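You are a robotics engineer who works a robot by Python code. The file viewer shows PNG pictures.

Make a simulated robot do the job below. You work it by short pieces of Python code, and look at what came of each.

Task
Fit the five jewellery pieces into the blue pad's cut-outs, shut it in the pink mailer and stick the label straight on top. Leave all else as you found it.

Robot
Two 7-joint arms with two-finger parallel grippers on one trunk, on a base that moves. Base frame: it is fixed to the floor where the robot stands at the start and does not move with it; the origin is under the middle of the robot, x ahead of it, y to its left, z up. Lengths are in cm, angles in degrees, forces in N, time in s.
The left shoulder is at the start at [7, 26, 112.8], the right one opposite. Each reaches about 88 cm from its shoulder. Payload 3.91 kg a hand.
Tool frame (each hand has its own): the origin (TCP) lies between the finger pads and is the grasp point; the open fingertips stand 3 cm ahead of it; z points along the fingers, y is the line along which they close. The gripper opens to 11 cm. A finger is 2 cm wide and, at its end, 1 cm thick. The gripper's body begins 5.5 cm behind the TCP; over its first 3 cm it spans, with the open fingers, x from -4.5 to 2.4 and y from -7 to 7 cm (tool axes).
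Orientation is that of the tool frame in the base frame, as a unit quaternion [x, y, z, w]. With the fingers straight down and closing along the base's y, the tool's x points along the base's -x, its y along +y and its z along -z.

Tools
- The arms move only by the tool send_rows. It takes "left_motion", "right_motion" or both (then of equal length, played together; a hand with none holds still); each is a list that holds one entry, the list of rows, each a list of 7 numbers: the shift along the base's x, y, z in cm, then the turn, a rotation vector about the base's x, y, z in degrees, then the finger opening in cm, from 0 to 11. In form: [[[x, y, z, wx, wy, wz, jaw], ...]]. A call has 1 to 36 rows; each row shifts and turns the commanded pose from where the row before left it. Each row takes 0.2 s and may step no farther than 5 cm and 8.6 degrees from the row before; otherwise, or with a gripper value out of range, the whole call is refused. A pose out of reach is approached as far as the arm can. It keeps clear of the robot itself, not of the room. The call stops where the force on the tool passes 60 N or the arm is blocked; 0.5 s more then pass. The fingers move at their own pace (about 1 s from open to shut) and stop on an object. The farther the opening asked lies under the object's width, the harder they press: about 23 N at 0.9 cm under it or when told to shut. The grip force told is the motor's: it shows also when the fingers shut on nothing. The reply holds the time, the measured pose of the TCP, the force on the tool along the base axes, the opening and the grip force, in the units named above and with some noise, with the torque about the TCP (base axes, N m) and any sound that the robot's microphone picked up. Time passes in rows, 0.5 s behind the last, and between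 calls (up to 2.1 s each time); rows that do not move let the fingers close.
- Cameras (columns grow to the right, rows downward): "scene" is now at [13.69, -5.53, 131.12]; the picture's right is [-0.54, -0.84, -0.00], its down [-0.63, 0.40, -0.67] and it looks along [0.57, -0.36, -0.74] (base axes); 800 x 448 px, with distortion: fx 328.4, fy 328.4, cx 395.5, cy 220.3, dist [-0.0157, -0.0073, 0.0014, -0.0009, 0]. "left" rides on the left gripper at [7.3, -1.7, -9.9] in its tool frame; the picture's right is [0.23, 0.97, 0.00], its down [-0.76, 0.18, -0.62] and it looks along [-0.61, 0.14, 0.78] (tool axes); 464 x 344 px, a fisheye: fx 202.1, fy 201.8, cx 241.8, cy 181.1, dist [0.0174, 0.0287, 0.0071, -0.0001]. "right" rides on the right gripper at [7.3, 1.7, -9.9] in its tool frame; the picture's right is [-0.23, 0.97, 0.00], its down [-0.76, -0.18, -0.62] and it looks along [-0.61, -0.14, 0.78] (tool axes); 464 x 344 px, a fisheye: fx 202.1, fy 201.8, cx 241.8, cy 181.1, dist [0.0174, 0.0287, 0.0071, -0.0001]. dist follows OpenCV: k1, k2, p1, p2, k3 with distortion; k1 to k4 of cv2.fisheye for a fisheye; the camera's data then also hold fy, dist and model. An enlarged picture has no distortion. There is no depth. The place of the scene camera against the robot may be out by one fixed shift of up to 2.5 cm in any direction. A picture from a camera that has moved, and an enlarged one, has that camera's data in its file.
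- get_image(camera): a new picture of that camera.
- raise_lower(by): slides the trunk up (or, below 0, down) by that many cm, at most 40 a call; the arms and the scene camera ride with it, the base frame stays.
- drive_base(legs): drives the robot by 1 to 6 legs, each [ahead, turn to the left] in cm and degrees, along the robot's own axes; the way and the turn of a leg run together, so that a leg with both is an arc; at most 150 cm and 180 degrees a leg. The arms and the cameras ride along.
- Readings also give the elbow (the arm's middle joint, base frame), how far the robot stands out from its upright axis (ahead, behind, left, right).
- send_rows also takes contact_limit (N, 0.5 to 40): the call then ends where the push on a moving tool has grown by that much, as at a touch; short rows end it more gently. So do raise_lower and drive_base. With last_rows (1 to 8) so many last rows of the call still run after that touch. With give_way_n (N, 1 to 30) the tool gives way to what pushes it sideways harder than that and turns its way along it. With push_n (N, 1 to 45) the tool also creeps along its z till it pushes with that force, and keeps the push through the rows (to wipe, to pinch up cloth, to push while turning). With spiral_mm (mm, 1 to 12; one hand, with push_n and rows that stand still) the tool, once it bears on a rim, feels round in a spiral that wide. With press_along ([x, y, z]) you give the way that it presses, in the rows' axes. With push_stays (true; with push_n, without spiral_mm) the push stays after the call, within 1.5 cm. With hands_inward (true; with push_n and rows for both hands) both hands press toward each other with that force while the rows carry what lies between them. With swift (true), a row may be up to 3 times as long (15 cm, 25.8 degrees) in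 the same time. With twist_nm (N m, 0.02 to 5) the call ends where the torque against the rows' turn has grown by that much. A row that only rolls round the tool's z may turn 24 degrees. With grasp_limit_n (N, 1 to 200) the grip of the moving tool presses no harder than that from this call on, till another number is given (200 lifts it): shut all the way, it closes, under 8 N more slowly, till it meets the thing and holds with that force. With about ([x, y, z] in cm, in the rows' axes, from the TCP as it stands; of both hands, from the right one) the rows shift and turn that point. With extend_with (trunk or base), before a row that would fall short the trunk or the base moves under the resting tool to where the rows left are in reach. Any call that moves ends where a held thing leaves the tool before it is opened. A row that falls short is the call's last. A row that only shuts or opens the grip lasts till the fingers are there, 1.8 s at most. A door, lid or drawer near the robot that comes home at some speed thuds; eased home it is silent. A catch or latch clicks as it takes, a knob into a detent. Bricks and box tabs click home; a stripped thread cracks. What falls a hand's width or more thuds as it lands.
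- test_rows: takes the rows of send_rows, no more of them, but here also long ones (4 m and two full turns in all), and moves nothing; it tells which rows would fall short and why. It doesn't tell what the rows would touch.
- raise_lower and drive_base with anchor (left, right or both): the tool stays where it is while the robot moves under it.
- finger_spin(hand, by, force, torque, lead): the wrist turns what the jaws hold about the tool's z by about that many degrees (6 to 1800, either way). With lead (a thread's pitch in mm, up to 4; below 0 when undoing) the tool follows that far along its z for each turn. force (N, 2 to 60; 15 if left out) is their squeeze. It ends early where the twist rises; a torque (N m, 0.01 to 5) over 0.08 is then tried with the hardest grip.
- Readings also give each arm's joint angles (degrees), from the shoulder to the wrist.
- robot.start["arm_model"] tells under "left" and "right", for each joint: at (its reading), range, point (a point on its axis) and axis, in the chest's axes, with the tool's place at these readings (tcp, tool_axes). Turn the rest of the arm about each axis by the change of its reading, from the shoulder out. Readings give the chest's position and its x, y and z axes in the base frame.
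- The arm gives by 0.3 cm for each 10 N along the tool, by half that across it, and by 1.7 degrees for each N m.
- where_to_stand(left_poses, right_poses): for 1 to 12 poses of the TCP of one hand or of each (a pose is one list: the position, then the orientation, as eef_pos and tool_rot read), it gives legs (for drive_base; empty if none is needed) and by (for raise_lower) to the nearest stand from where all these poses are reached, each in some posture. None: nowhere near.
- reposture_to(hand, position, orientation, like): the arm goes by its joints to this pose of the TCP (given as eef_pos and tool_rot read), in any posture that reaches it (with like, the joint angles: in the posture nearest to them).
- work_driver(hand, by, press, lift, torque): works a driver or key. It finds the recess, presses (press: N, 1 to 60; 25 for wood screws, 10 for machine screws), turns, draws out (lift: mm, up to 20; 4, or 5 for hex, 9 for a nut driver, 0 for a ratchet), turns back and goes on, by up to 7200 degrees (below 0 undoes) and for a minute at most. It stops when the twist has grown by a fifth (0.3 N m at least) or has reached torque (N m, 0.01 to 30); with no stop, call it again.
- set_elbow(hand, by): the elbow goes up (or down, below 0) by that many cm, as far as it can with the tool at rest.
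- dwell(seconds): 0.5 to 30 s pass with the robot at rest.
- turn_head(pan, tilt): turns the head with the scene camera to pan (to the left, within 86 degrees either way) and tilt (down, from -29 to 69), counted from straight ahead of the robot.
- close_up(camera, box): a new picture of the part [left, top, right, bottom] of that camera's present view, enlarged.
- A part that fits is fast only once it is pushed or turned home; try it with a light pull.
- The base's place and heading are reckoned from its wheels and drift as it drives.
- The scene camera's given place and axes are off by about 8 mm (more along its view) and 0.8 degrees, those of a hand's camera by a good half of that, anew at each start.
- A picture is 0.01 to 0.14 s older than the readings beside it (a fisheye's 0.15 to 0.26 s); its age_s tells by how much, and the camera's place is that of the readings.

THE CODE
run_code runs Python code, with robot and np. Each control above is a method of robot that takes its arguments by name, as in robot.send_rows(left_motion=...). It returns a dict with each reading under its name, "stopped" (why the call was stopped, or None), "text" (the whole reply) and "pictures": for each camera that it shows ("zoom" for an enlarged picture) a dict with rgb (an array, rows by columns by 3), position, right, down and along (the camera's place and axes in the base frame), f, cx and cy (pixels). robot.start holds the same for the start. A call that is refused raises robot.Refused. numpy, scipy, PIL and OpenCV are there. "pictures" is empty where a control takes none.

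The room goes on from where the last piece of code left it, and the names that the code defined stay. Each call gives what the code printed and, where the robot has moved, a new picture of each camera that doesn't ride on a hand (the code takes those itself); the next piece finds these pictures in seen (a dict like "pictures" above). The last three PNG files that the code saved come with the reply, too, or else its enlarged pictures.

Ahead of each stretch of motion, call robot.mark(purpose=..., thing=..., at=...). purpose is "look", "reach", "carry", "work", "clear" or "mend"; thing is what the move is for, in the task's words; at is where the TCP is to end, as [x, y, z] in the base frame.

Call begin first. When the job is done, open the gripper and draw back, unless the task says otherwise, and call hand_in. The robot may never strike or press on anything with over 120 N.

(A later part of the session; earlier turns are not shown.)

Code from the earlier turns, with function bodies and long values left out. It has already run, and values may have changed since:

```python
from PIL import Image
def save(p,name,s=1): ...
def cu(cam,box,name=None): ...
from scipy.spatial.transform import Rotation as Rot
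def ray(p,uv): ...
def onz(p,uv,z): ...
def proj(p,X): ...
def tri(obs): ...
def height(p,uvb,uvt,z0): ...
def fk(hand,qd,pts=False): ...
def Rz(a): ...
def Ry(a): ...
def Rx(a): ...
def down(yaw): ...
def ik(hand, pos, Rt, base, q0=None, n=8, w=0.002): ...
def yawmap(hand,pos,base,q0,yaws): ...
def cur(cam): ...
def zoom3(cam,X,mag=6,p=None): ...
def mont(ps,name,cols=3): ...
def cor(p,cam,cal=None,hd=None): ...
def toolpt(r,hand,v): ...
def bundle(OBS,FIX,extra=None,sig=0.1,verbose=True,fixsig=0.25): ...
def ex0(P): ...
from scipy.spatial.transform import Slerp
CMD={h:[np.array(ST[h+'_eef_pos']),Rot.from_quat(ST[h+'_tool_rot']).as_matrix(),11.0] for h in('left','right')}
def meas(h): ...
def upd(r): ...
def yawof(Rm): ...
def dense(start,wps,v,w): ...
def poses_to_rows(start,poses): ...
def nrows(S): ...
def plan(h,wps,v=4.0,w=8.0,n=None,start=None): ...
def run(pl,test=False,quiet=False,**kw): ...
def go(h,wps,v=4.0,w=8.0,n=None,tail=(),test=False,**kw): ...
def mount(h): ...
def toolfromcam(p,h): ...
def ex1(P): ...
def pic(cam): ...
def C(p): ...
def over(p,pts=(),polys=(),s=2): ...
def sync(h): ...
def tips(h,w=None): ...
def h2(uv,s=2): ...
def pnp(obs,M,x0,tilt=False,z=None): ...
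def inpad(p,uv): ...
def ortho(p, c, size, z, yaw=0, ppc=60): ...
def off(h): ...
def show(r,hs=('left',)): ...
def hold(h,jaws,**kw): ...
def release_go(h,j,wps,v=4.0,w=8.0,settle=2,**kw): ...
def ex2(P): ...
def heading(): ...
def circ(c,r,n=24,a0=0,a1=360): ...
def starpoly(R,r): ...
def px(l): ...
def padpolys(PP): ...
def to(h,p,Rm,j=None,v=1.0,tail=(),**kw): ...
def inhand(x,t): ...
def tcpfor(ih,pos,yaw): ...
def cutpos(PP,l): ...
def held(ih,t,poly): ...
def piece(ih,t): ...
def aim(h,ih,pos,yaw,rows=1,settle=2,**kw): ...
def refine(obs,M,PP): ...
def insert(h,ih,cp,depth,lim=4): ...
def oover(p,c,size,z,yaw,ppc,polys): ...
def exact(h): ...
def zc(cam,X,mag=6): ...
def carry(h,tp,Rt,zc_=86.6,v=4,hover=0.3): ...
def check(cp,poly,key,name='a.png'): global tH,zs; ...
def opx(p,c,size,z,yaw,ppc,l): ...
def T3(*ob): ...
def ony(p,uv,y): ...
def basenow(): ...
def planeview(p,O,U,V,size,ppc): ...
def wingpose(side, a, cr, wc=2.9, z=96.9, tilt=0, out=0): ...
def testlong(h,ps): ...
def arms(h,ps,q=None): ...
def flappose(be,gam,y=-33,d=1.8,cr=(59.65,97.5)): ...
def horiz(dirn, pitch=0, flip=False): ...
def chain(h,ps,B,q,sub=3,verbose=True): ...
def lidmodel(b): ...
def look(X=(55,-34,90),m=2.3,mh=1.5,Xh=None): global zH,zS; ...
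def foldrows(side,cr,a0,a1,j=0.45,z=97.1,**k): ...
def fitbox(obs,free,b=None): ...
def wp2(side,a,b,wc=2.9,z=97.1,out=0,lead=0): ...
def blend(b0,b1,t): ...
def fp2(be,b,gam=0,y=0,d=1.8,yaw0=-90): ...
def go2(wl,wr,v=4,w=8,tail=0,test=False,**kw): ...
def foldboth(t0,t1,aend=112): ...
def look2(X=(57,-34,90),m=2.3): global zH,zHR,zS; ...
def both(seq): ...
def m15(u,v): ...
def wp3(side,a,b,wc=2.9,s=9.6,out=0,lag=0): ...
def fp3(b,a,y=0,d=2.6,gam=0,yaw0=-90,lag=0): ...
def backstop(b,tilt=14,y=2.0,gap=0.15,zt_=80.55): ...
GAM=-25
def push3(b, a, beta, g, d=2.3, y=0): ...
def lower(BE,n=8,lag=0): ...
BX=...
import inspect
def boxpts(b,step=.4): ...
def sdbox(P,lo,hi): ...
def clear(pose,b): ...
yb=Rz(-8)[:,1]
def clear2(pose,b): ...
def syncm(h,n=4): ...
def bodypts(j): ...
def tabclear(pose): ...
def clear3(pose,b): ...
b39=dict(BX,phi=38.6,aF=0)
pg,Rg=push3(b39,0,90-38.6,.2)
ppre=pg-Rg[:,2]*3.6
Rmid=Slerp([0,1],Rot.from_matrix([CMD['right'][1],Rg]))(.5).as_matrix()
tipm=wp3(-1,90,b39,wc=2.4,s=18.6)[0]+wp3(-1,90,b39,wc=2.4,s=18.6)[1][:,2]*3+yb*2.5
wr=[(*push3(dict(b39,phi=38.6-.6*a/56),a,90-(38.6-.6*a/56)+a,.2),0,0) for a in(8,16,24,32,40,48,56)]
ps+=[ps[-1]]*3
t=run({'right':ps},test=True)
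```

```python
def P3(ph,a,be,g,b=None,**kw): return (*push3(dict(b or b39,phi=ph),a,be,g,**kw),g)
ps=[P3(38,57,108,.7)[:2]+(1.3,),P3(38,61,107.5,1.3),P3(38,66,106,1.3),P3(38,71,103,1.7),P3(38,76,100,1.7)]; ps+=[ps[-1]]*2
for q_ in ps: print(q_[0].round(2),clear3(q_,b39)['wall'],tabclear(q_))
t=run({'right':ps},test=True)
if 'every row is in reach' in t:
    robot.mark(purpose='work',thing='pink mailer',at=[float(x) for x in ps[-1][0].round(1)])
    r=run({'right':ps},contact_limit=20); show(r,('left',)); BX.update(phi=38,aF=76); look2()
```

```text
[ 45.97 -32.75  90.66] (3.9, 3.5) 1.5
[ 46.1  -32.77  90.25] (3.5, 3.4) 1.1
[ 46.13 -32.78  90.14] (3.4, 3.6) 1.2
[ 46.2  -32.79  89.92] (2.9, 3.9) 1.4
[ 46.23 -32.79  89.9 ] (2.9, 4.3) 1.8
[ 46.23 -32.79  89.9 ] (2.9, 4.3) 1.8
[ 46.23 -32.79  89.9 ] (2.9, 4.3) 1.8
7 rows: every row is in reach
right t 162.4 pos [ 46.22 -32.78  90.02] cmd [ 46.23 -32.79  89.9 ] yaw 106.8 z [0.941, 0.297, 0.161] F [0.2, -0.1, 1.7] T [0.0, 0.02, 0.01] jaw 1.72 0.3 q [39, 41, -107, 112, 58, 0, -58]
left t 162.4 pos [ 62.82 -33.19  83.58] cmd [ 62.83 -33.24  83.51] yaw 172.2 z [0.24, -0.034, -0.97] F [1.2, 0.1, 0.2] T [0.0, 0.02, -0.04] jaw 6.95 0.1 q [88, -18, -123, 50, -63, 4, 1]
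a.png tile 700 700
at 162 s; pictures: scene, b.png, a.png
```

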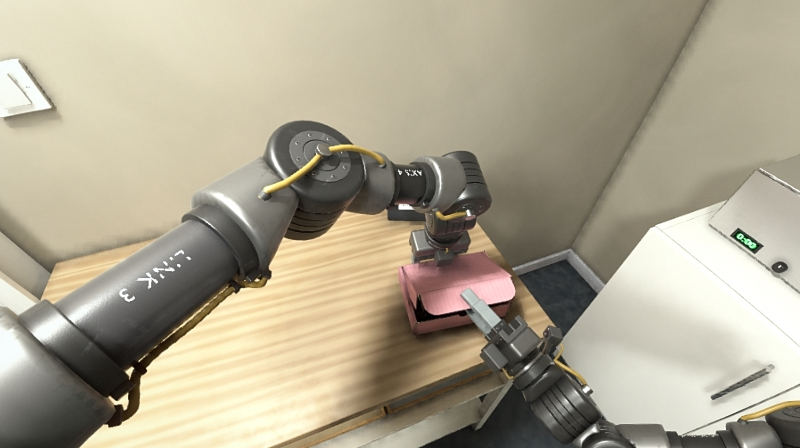

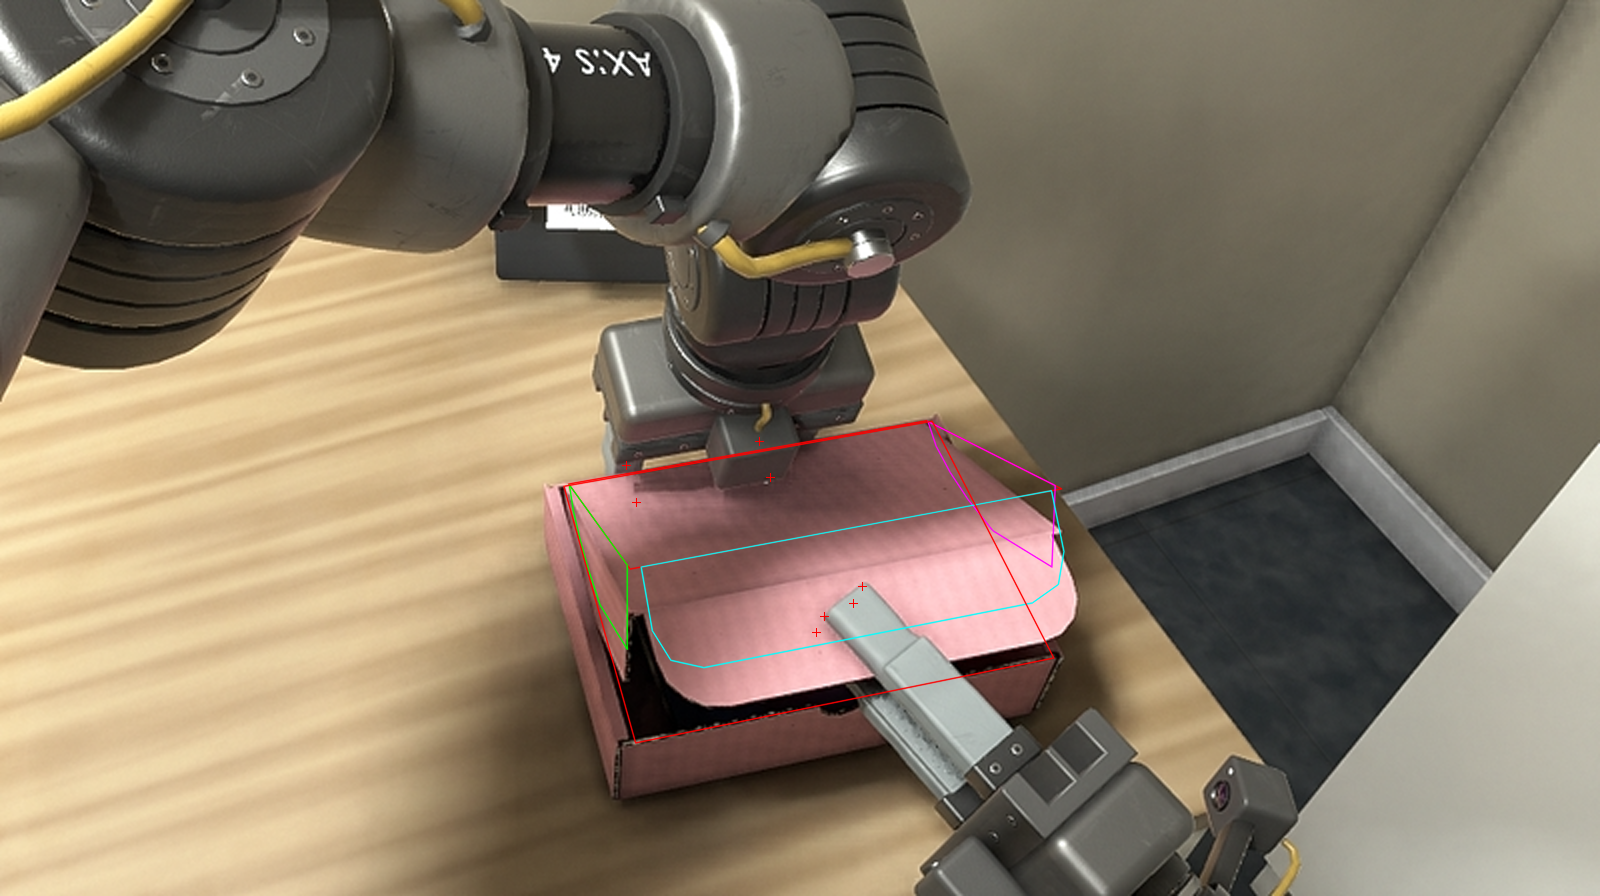

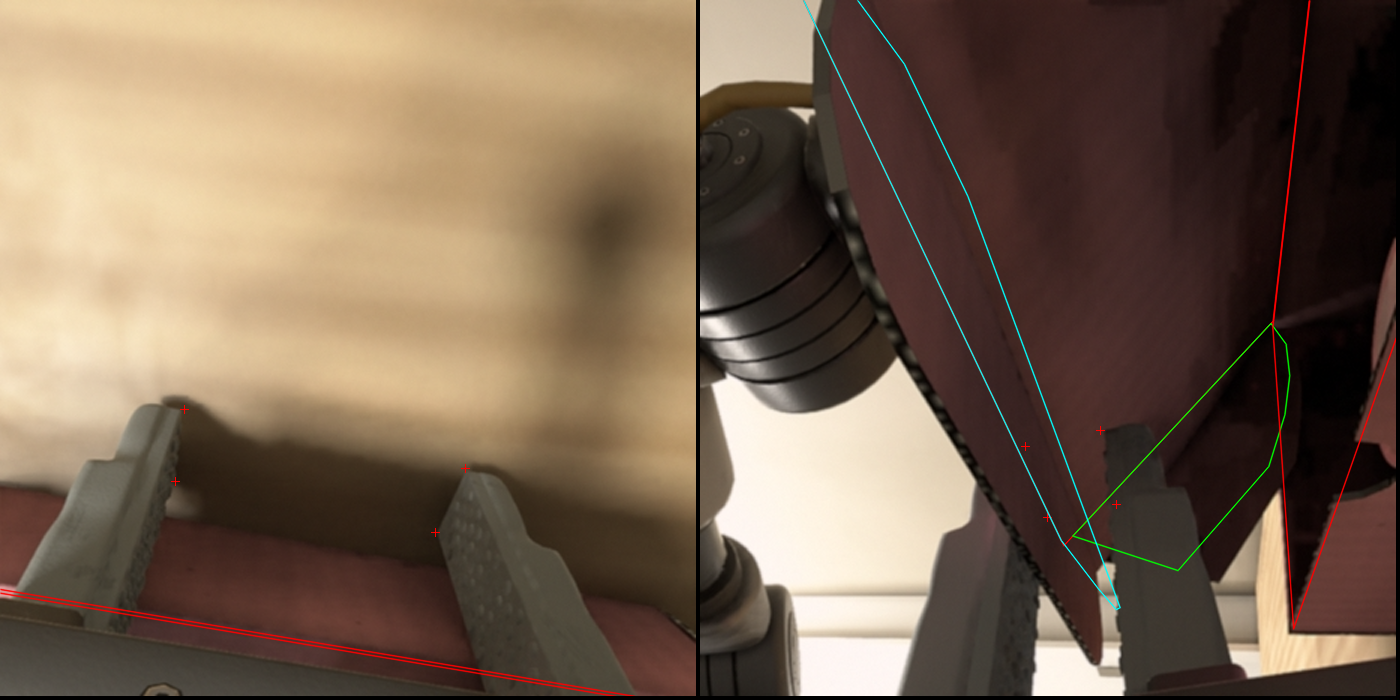

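```python
z5=zc('scene',(52,-33,88),4.6); Image.fromarray(over(z5,tips('right'),[])).save('a.png')
t,Rt=exact('right'); zr=zc('right',t+Rt@[1.5,0,4],1.8); Image.fromarray(over(zr,tips('right'),[])).save('b.png')
bb=fitbox([(zS,(1060,530),'lid',2),(zS,(629,614),'lid',1),(zS,(712,707),'aF',3),(zS,(1050,639),'aF',4),(zS,(627,680),'aL',5),(zS,(635,738),'rim',0),(zS,(1052,651),'rim',3),(zS,(567,484),'lid',0),(zS,(926,418),'lid',3)],['x','y','yaw','phi','aF'])
```

```text
{'x': 61.16, 'y': -34.46, 'z': 84.78, 'yaw': -7.86, 'phi': 29.33, 'aL': 87, 'aR': 87, 'aF': 42.94} [0.03 0.17 0.14 0.03 0.09 0.09 0.14 0.12 0.12]
at 162 s; pictures: a.png, b.png
```

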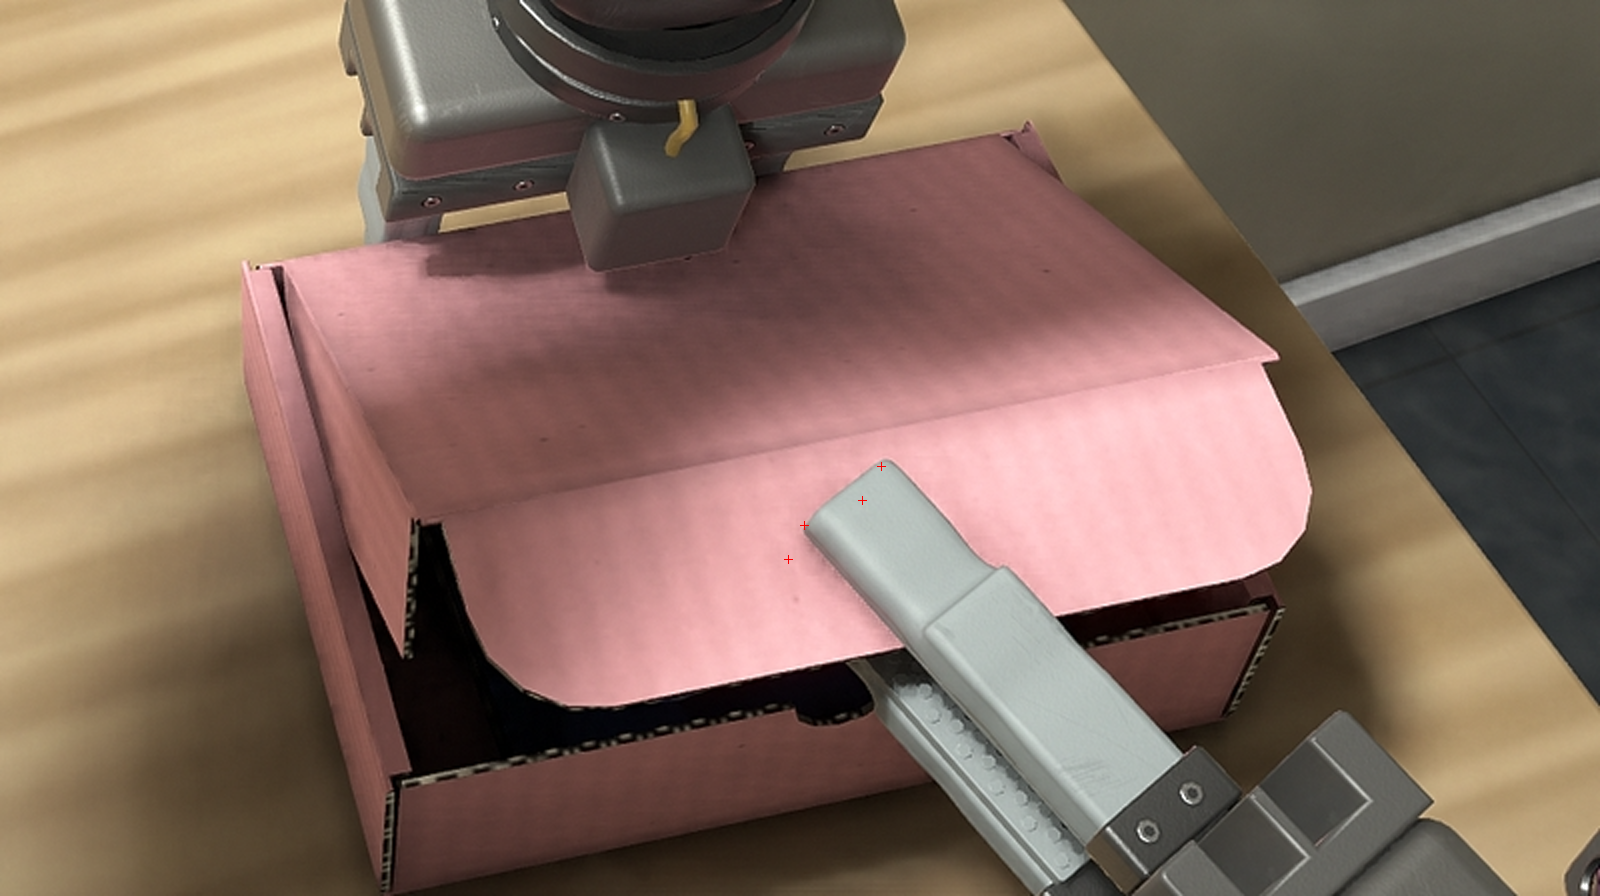

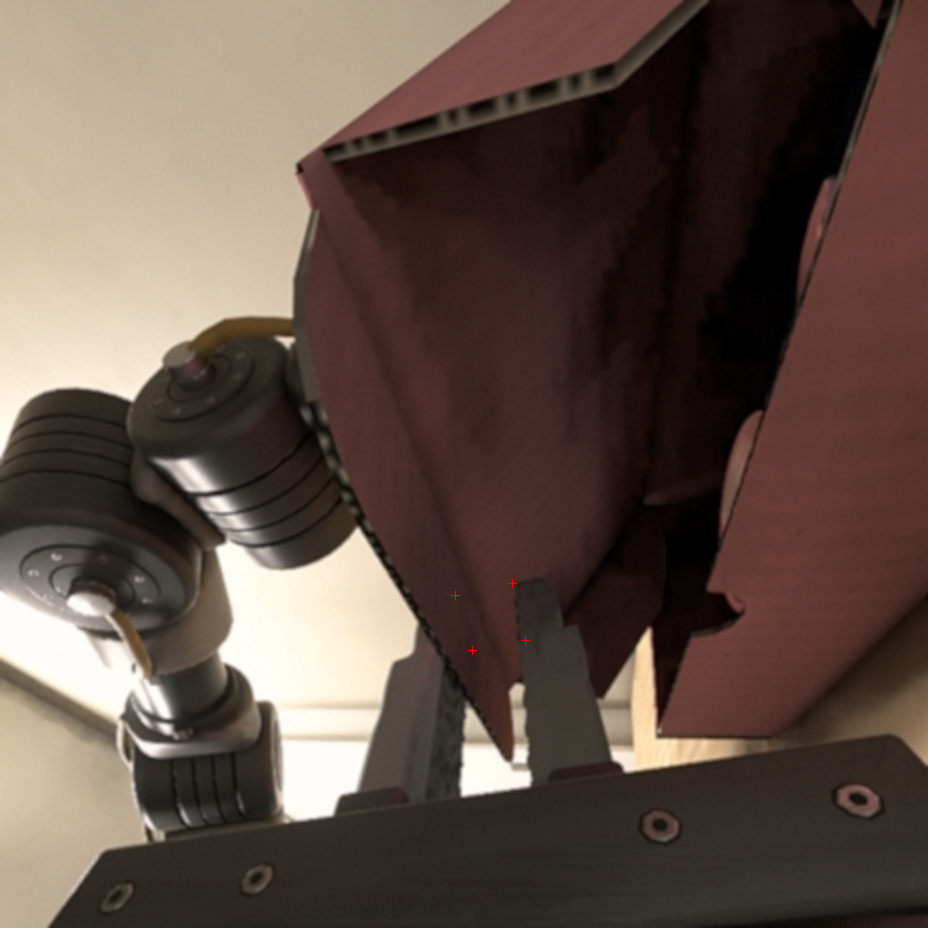

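```python
def tobox(X,b=None):
    b=b or BX; return (np.array(X)-[b['x'],b['y'],b['z']])@Rz(b['yaw'])
BX=dict(bb)
for nm,a_,b_ in[('lidR',(1277,356),(300,165)),('wingL',(407,655),(598,698)),('flapL',(600,707),(508,762)),('flapR',(1245,578),(312,405)),('frontL',(392,777),(658,735)),('notchR',(872,693),(712,585))]:
    X,e=T3((z5,h2(a_)),(zr,h2(b_))); q_=tobox(X); print(nm,X.round(2),e,q_.round(2),np.hypot(q_[0],q_[2]).round(2))
print(tobox(tips('right')).round(2)); print(tobox(tips('left')).round(2))
Image.fromarray(over(z5,tips('right'),list(lidmodel(BX).values()))).save('a.png'); Image.fromarray(over(zr,tips('right'),list(lidmodel(BX).values()))).save('b.png')
```

```text
lidR [ 48.81 -41.54  91.25] [0.08 0.08] [-11.26  -8.71   6.47] 12.99
wingL [ 50.86 -23.93  87.25] [0.14 0.14] [-11.64   9.02   2.47] 11.9
flapL [ 46.86 -25.92  90.71] [0.08 0.08] [-15.34   6.51   5.93] 16.44
flapR [ 45.37 -39.42  90.4 ] [0.78 0.78] [-14.97  -7.07   5.62] 15.99
frontL [ 49.57 -23.15  84.78] [0. 0.] [-13.02   9.62  -0.  ] 13.02
notchR [ 48.25 -33.34  84.49] [0.24 0.24] [-12.94  -0.65  -0.29] 12.95
[[-11.79  -0.01   4.96]
 [-12.62   1.8    4.8 ]
 [-12.93   1.8    6.49]
 [-12.1   -0.01   6.65]]
[[ 3.17 -1.99 -3.87]
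 [ 1.23 -1.99 -4.35]
 [ 1.23  4.96 -4.36]
 [ 3.17  4.96 -3.87]]
at 162 s; pictures: a.png, b.png
```

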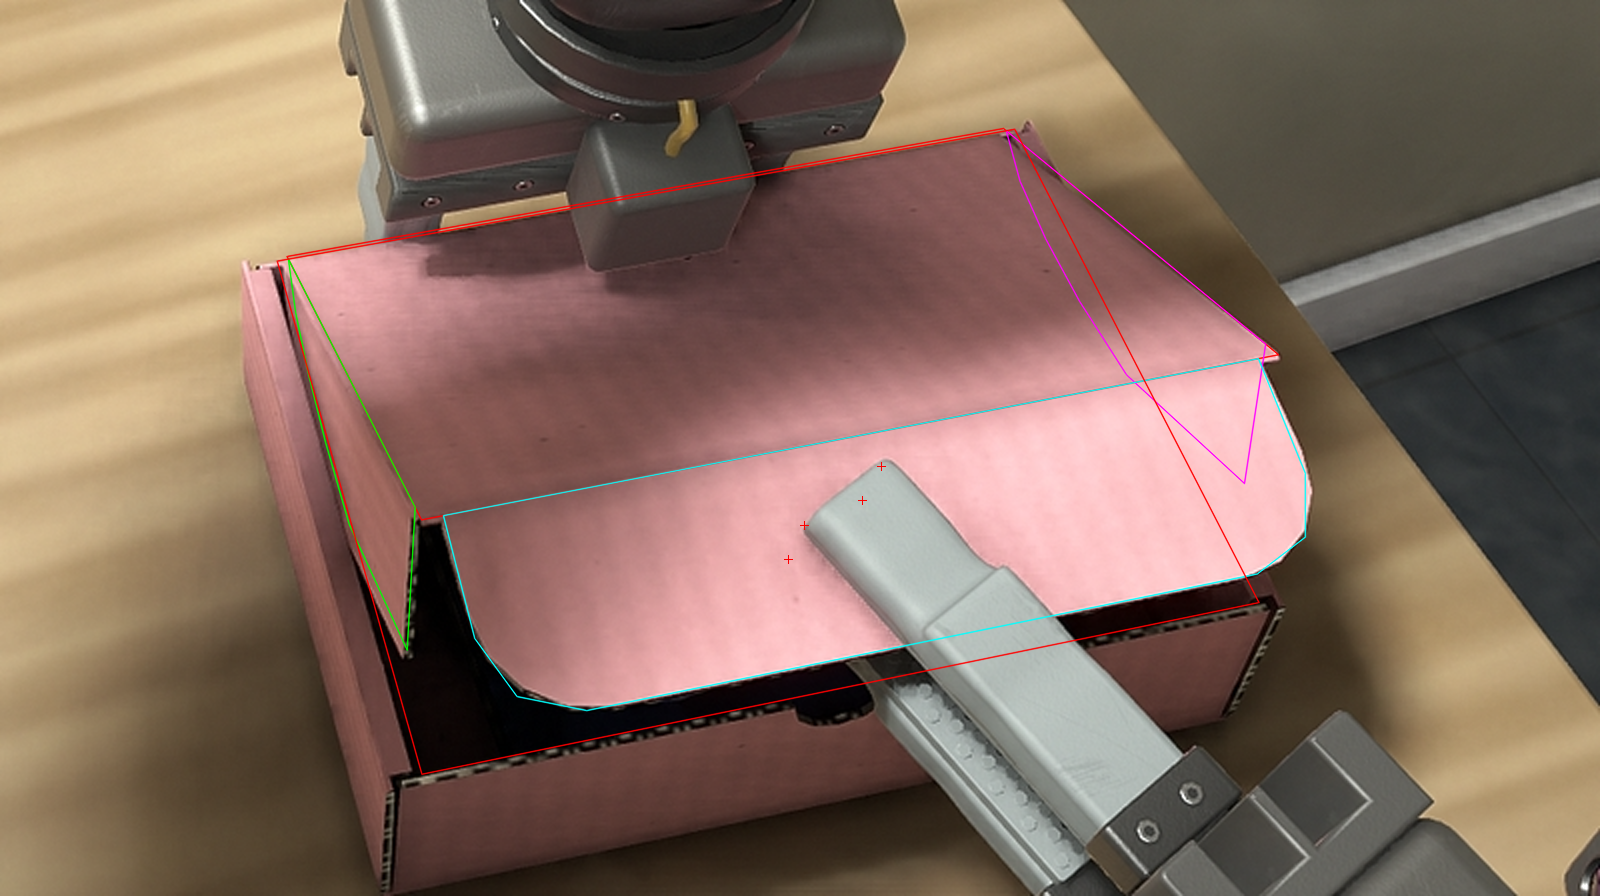

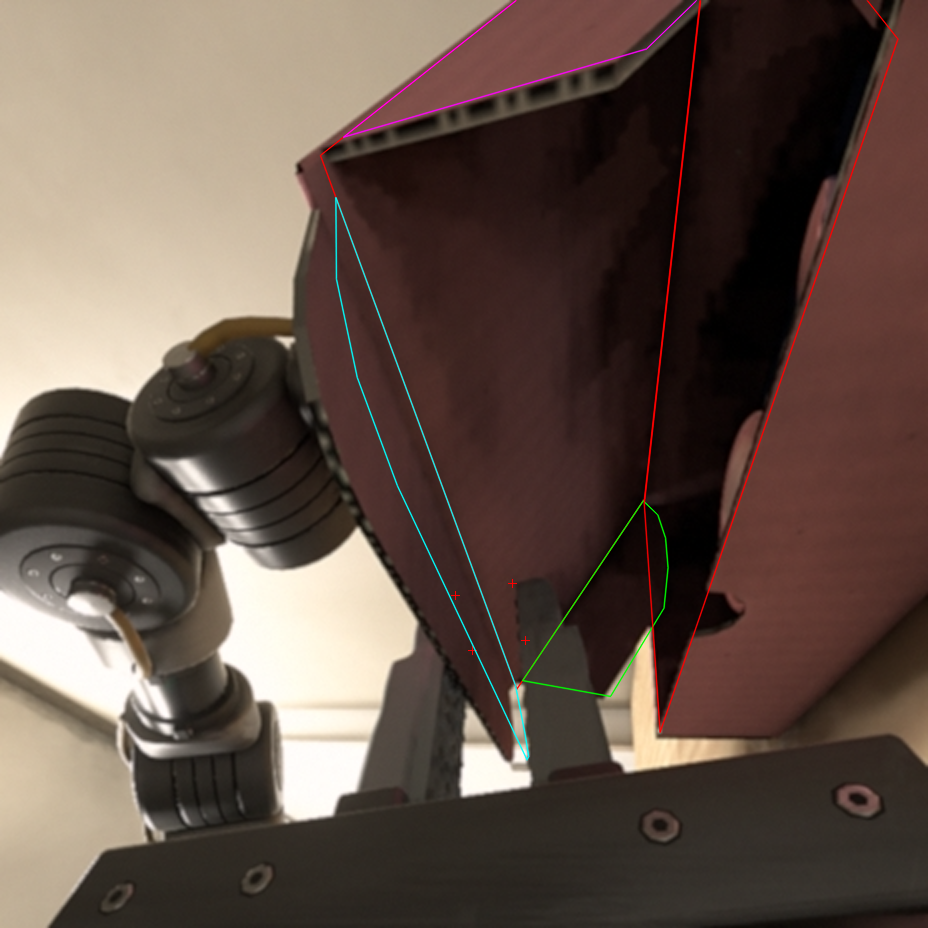

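```python
LL=12.9
exec(inspect.getsource(lidmodel).replace('12.75','LL'))
BX.update(x=61.07,y=-34.45,yaw=-8)
def low3(x,z,beta,g,y=0,b=None):
    # pose from the lower finger's leading inner tip corner, in box axes
    b=b or BX; ct=np.array([b['x'],b['y'],b['z']])+Rz(b['yaw'])@np.array([x,y,z])
    Rh=Rz(b['yaw'])@Ry(-beta); Rt=Rh@Rx(-GAM)@down(90)
    sx=-np.sign((Rh.T@Rt[:,0])[2]); sy=np.sign((Rh.T@Rt[:,1])[0])
    return ct-Rt@np.array([sx*1.0,-sy*g/2,3]),Rt,g
def flappt(ph,a,d): 
    p_=np.radians(ph); e=np.radians(ph-a); return -LL*np.cos(p_)-d*np.cos(e),LL*np.sin(p_)+d*np.sin(e)
print(flappt(38.6,30,4.1),flappt(38.6,38,4.1),flappt(30,39,4.1))
syncm('right')
wr=[(*low3(-13.6,6.3,86,2.8),1.5),(*low3(-15.4,7.7,73,2.8),1.5),low3(-14.9,9.3,58,2.8)]
ps=plan('right',wr,v=1.5,w=6); ps=[(p,R_,2.8) for p,R_,j in ps]; ps+=[ps[-1]]*2
for q_ in ps: print(q_[0].round(1),clear3(q_,dict(BX,phi=38.6,aF=34))['aF'],tabclear(q_))
t=run({'right':ps},test=True)
if 'every row is in reach' in t:
    robot.mark(purpose='mend',thing='pink mailer',at=[float(x) for x in ps[-1][0].round(1)])
    r=run({'right':ps}); show(r,('left',)); BX.update(phi=38.6,aF=30); look2()
```

```text
(np.float64(-14.135515256495484), np.float64(8.66114170567029)) (np.float64(-14.18138928860136), np.float64(8.09098111242769)) (np.float64(-15.221249905259324), np.float64(5.8086186933350525))
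[ 46.1 -32.7  90.3] (0.0, 5.3) 2.3
[ 45.6 -32.7  91. ] (-0.5, 5.5) 3.5
[ 45.  -32.6  92. ] (0.2, 6.0) 5.0
[ 44.4 -32.5  92.9] (0.9, 6.6) 6.5
[ 43.8 -32.4  93.8] (1.4, 7.2) 8.0
[ 43.6 -32.4  94.6] (1.2, 7.7) 9.5
[ 43.6 -32.4  95.4] (1.0, 7.9) 10.9
[ 44.  -32.4  96.2] (1.0, 8.1) 12.3
[ 44.3 -32.5  96.7] (1.1, 8.2) 13.1
[ 44.4 -32.5  96.9] (1.1, 8.2) 13.3
[ 44.4 -32.5  96.9] (1.1, 8.2) 13.3
[ 44.4 -32.5  96.9] (1.1, 8.2) 13.3
12 rows: every row is in reach
right t 165.1 pos [ 44.49 -32.51  96.86] cmd [ 44.36 -32.47  96.93] yaw 103.3 z [0.819, 0.308, -0.485] F [0.5, 0.4, 0.1] T [-0.01, -0.01, 0.01] jaw 2.84 0.0 q [81, 48, -120, 140, 12, -48, -2]
left t 165.1 pos [ 62.79 -33.25  83.62] cmd [ 62.83 -33.24  83.51] yaw 172.2 z [0.238, -0.035, -0.971] F [0.6, -0.4, 0.5] T [0.05, 0.02, 0.06] jaw 6.95 0.0 q [88, -18, -123, 50, -63, 4, 1]
a.png tile 700 700
at 165 s; pictures: scene, b.png, a.png
```

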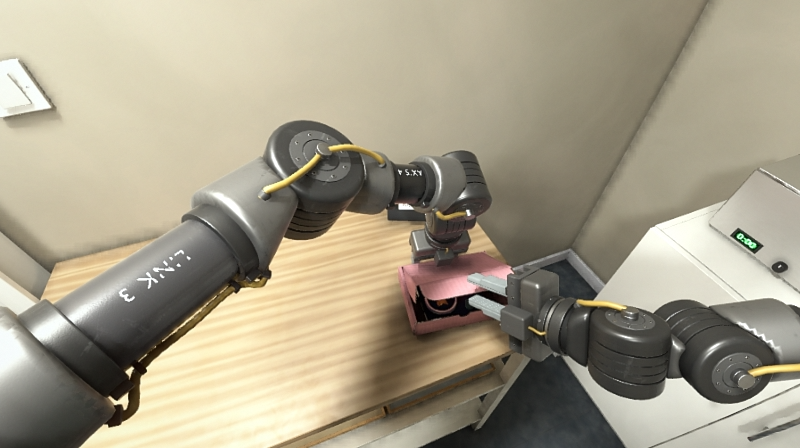

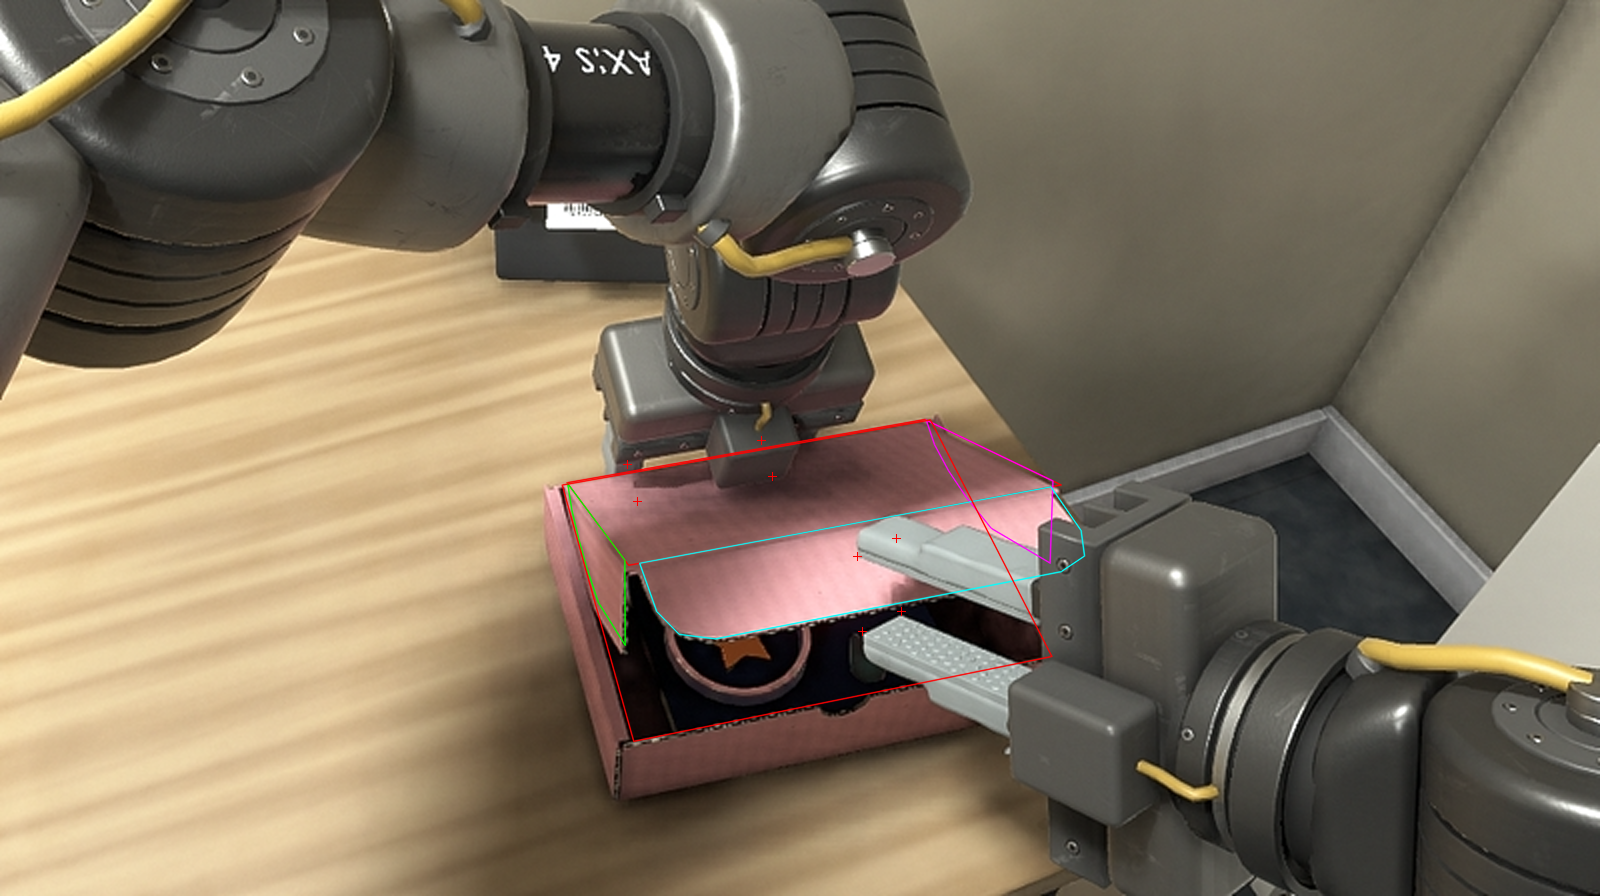

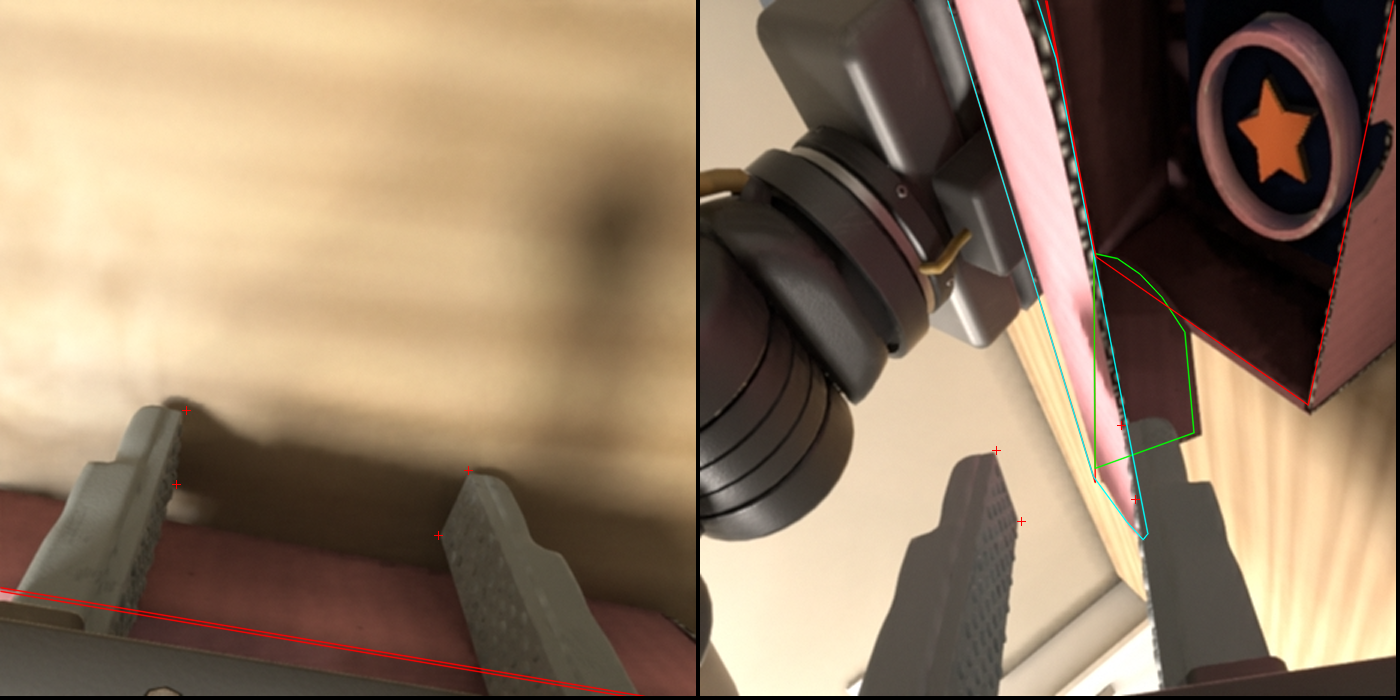

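```python
def look3():
    global z5,zr
    z5=zc('scene',(52,-33,88),4.6); Image.fromarray(over(z5,tips('right'),[lidmodel(BX)[k] for k in('lid','aF')])).save('a.png')
    t,Rt=exact('right'); zr=zc('right',t+Rt@[2.5,0,3],2.4); Image.fromarray(over(zr,tips('right'),[lidmodel(BX)[k] for k in('lid','aF')])).save('b.png')
    print(tobox(tips('right')).round(2).tolist())
look3()
```

```text
[[-14.79, -0.03, 9.2], [-15.5, 1.78, 9.65], [-13.98, 1.78, 12.05], [-13.27, -0.04, 11.61]]
at 165 s; pictures: a.png, b.png
```

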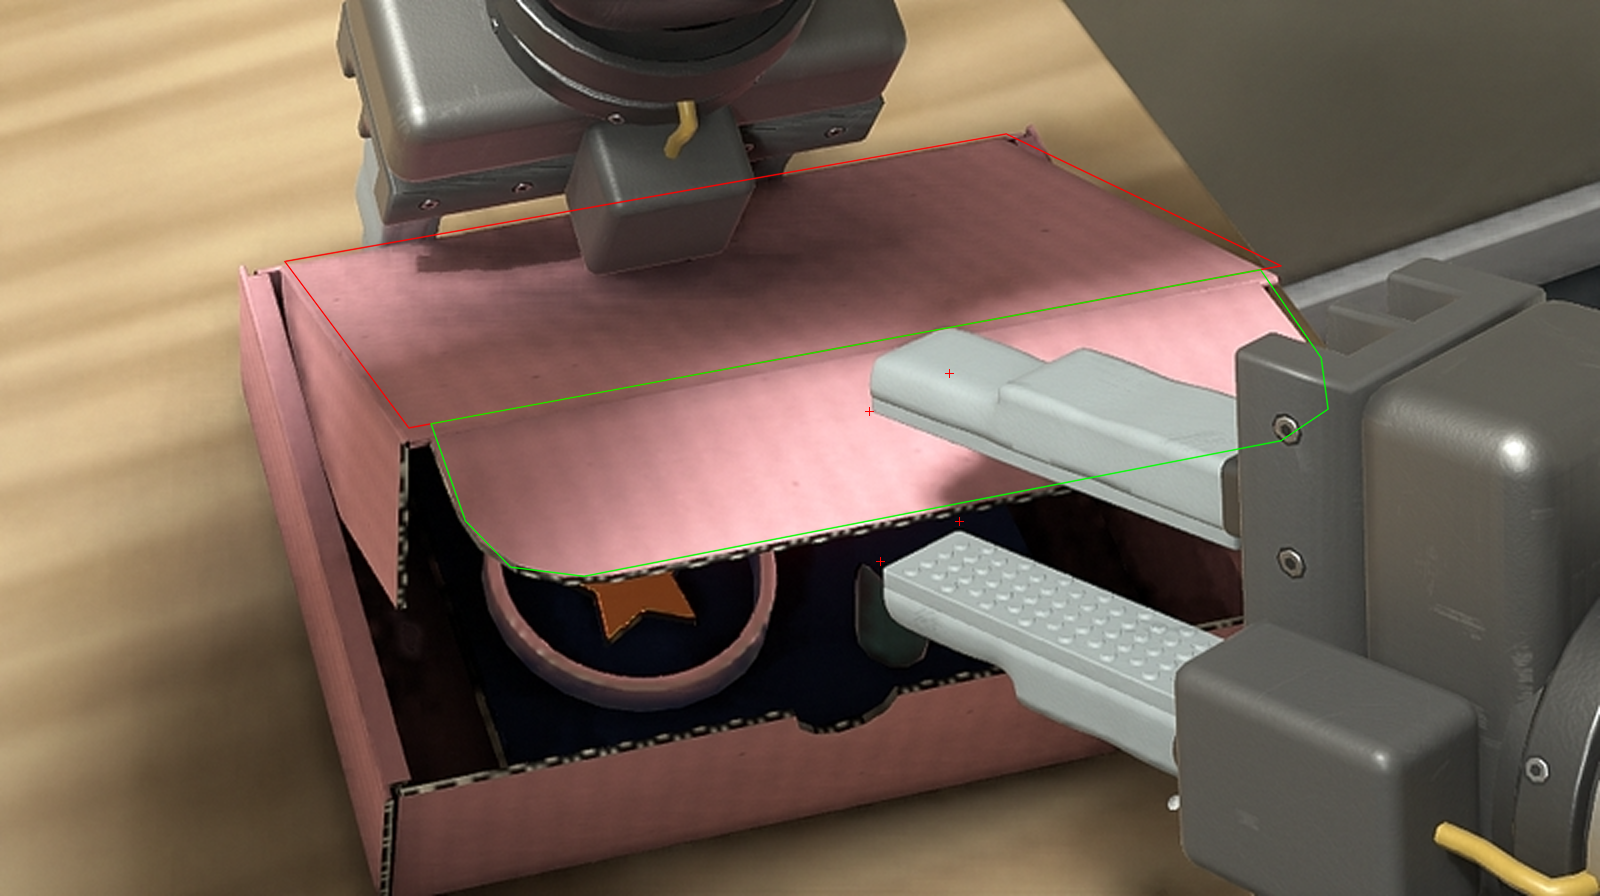

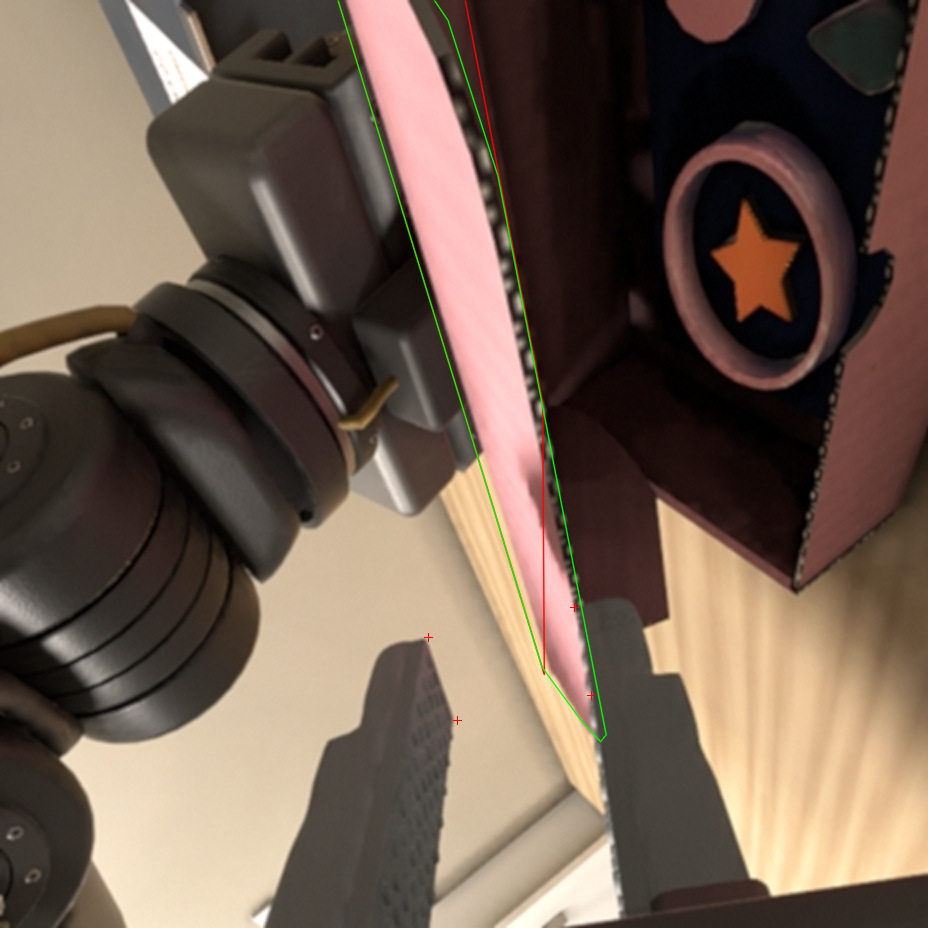

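```python
LF=4.25
def edgepose(ph,a,be,off=.33,g=2.8,lf=None):
    x,z=flappt(ph,a,lf or LF); b_=np.radians(be); return low3(x+off*np.cos(b_),z+off*np.sin(b_),be,g)
syncm('right')
print(flappt(38,23,LF),flappt(38,31,LF))
wr=[(*low3(-14.45,9.65,50,2.8),.4),edgepose(38,32,45,off=.42)]
ps=plan('right',wr,v=.6,w=5); ps+=[ps[-1]]*2
t=run({'right':ps},test=True)
if 'every row is in reach' in t:
    robot.mark(purpose='work',thing='pink mailer',at=[float(x) for x in ps[-1][0].round(1)])
    r=run({'right':ps},contact_limit=15); show(r,('left',)); BX.update(phi=38,aF=32); look3()
```

```text
(np.float64(-14.270523483255253), np.float64(9.042013973386705)) (np.float64(-14.383659866002331), np.float64(8.45997774117287))
8 rows: every row is in reach
right t 166.9 pos [ 45.65 -32.59  96.82] cmd [ 45.84 -32.67  96.67] yaw 100.3 z [0.694, 0.332, -0.639] F [-0.7, -0.8, 1.9] T [-0.01, 0.06, 0.01] jaw 2.85 0.5 q [97, 42, -124, 136, -14, -40, 35]
left t 166.9 pos [ 62.73 -33.27  83.65] cmd [ 62.83 -33.24  83.51] yaw 172.2 z [0.237, -0.035, -0.971] F [2.0, -0.3, 0.9] T [0.0, 0.15, -0.01] jaw 6.95 0.1 q [87, -18, -123, 50, -63, 4, 0]
[[-14.32, 0.07, 8.81], [-14.91, 1.88, 9.41], [-12.9, 1.88, 11.43], [-12.3, 0.07, 10.83]]
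at 167 s; pictures: scene, a.png, b.png
```

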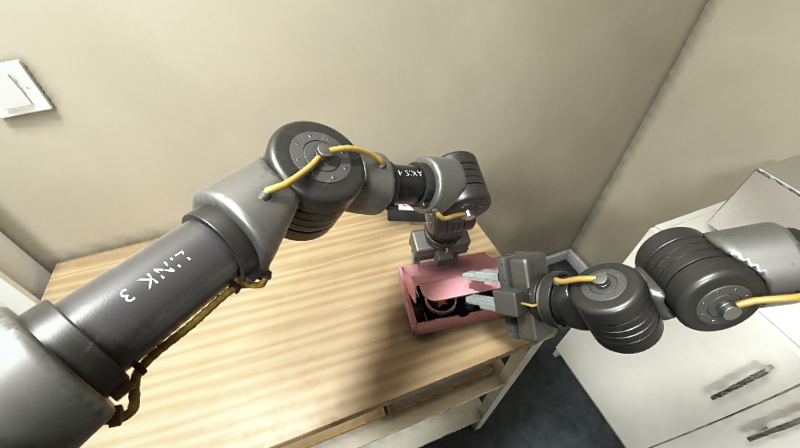

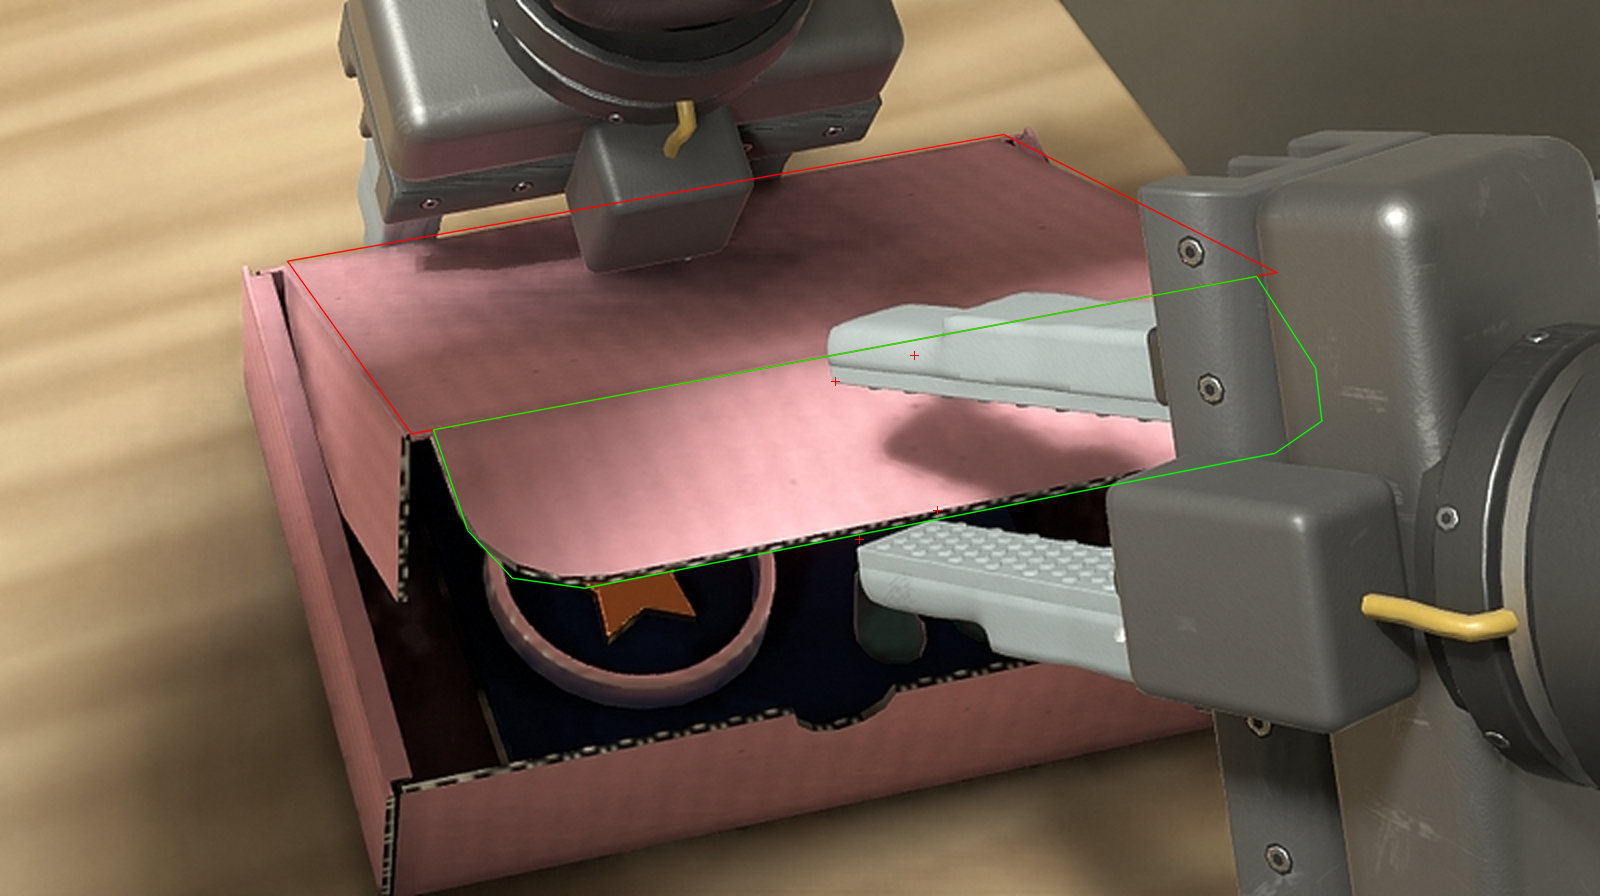

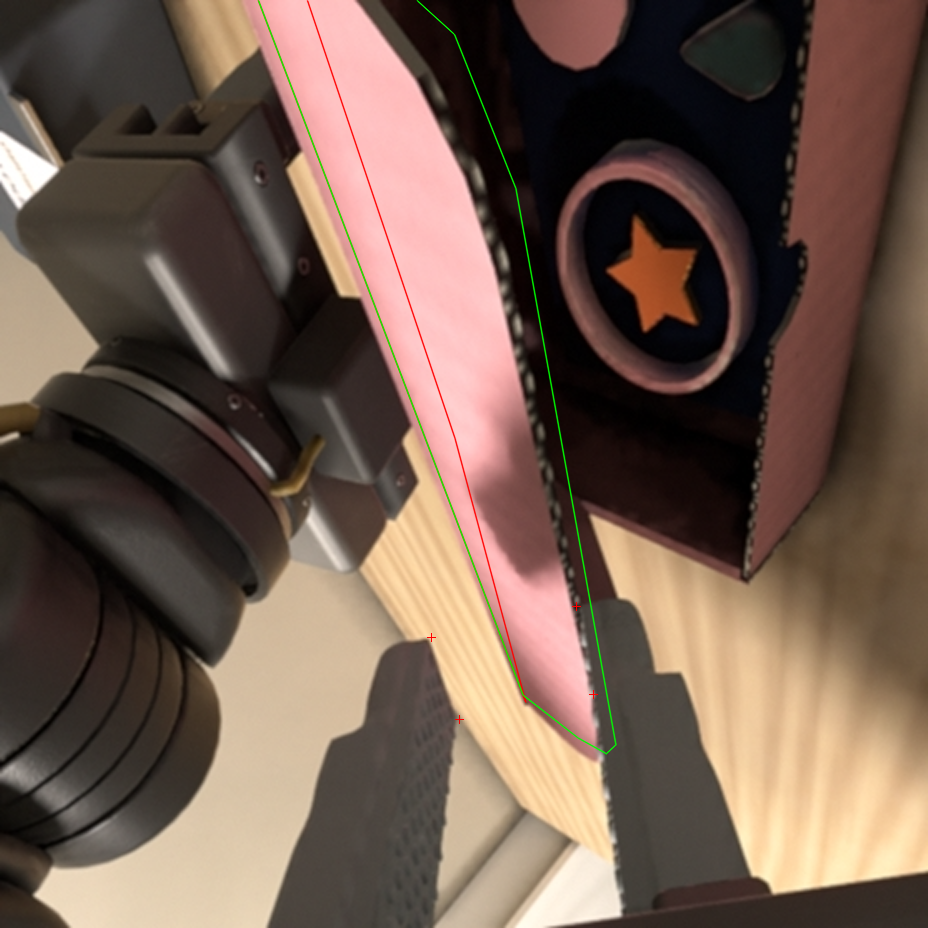

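```python
syncm('right',6)
ps=[low3(-14.3,9.15,45,2.8),low3(-14.05,9.15,45,2.8),low3(-13.95,8.85,45,2.8),low3(-13.98,8.45,45,2.8),low3(-14.0,8.0,45,2.8)]; ps+=[ps[-1]]*2
r=run({'right':ps},contact_limit=15); show(r,('left',)); BX.update(phi=38,aF=41); look3()
```

```text
right t 168.5 pos [ 46.06 -32.7   95.85] cmd [ 45.94 -32.69  95.99] yaw 100.5 z [0.695, 0.332, -0.637] F [-1.1, -0.4, 0.0] T [-0.02, -0.03, 0.01] jaw 2.82 0.1 q [95, 42, -123, 135, -12, -40, 32]
left t 168.5 pos [ 62.74 -33.27  83.66] cmd [ 62.83 -33.24  83.51] yaw 172.2 z [0.237, -0.035, -0.971] F [0.4, -0.1, 2.0] T [0.04, 0.09, 0.0] jaw 6.95 0.0 q [87, -18, -123, 50, -63, 4, 0]
[[-13.87, 0.02, 7.85], [-14.47, 1.83, 8.45], [-12.49, 1.83, 10.45], [-11.88, 0.02, 9.85]]
at 169 s; pictures: scene, a.png, b.png
```

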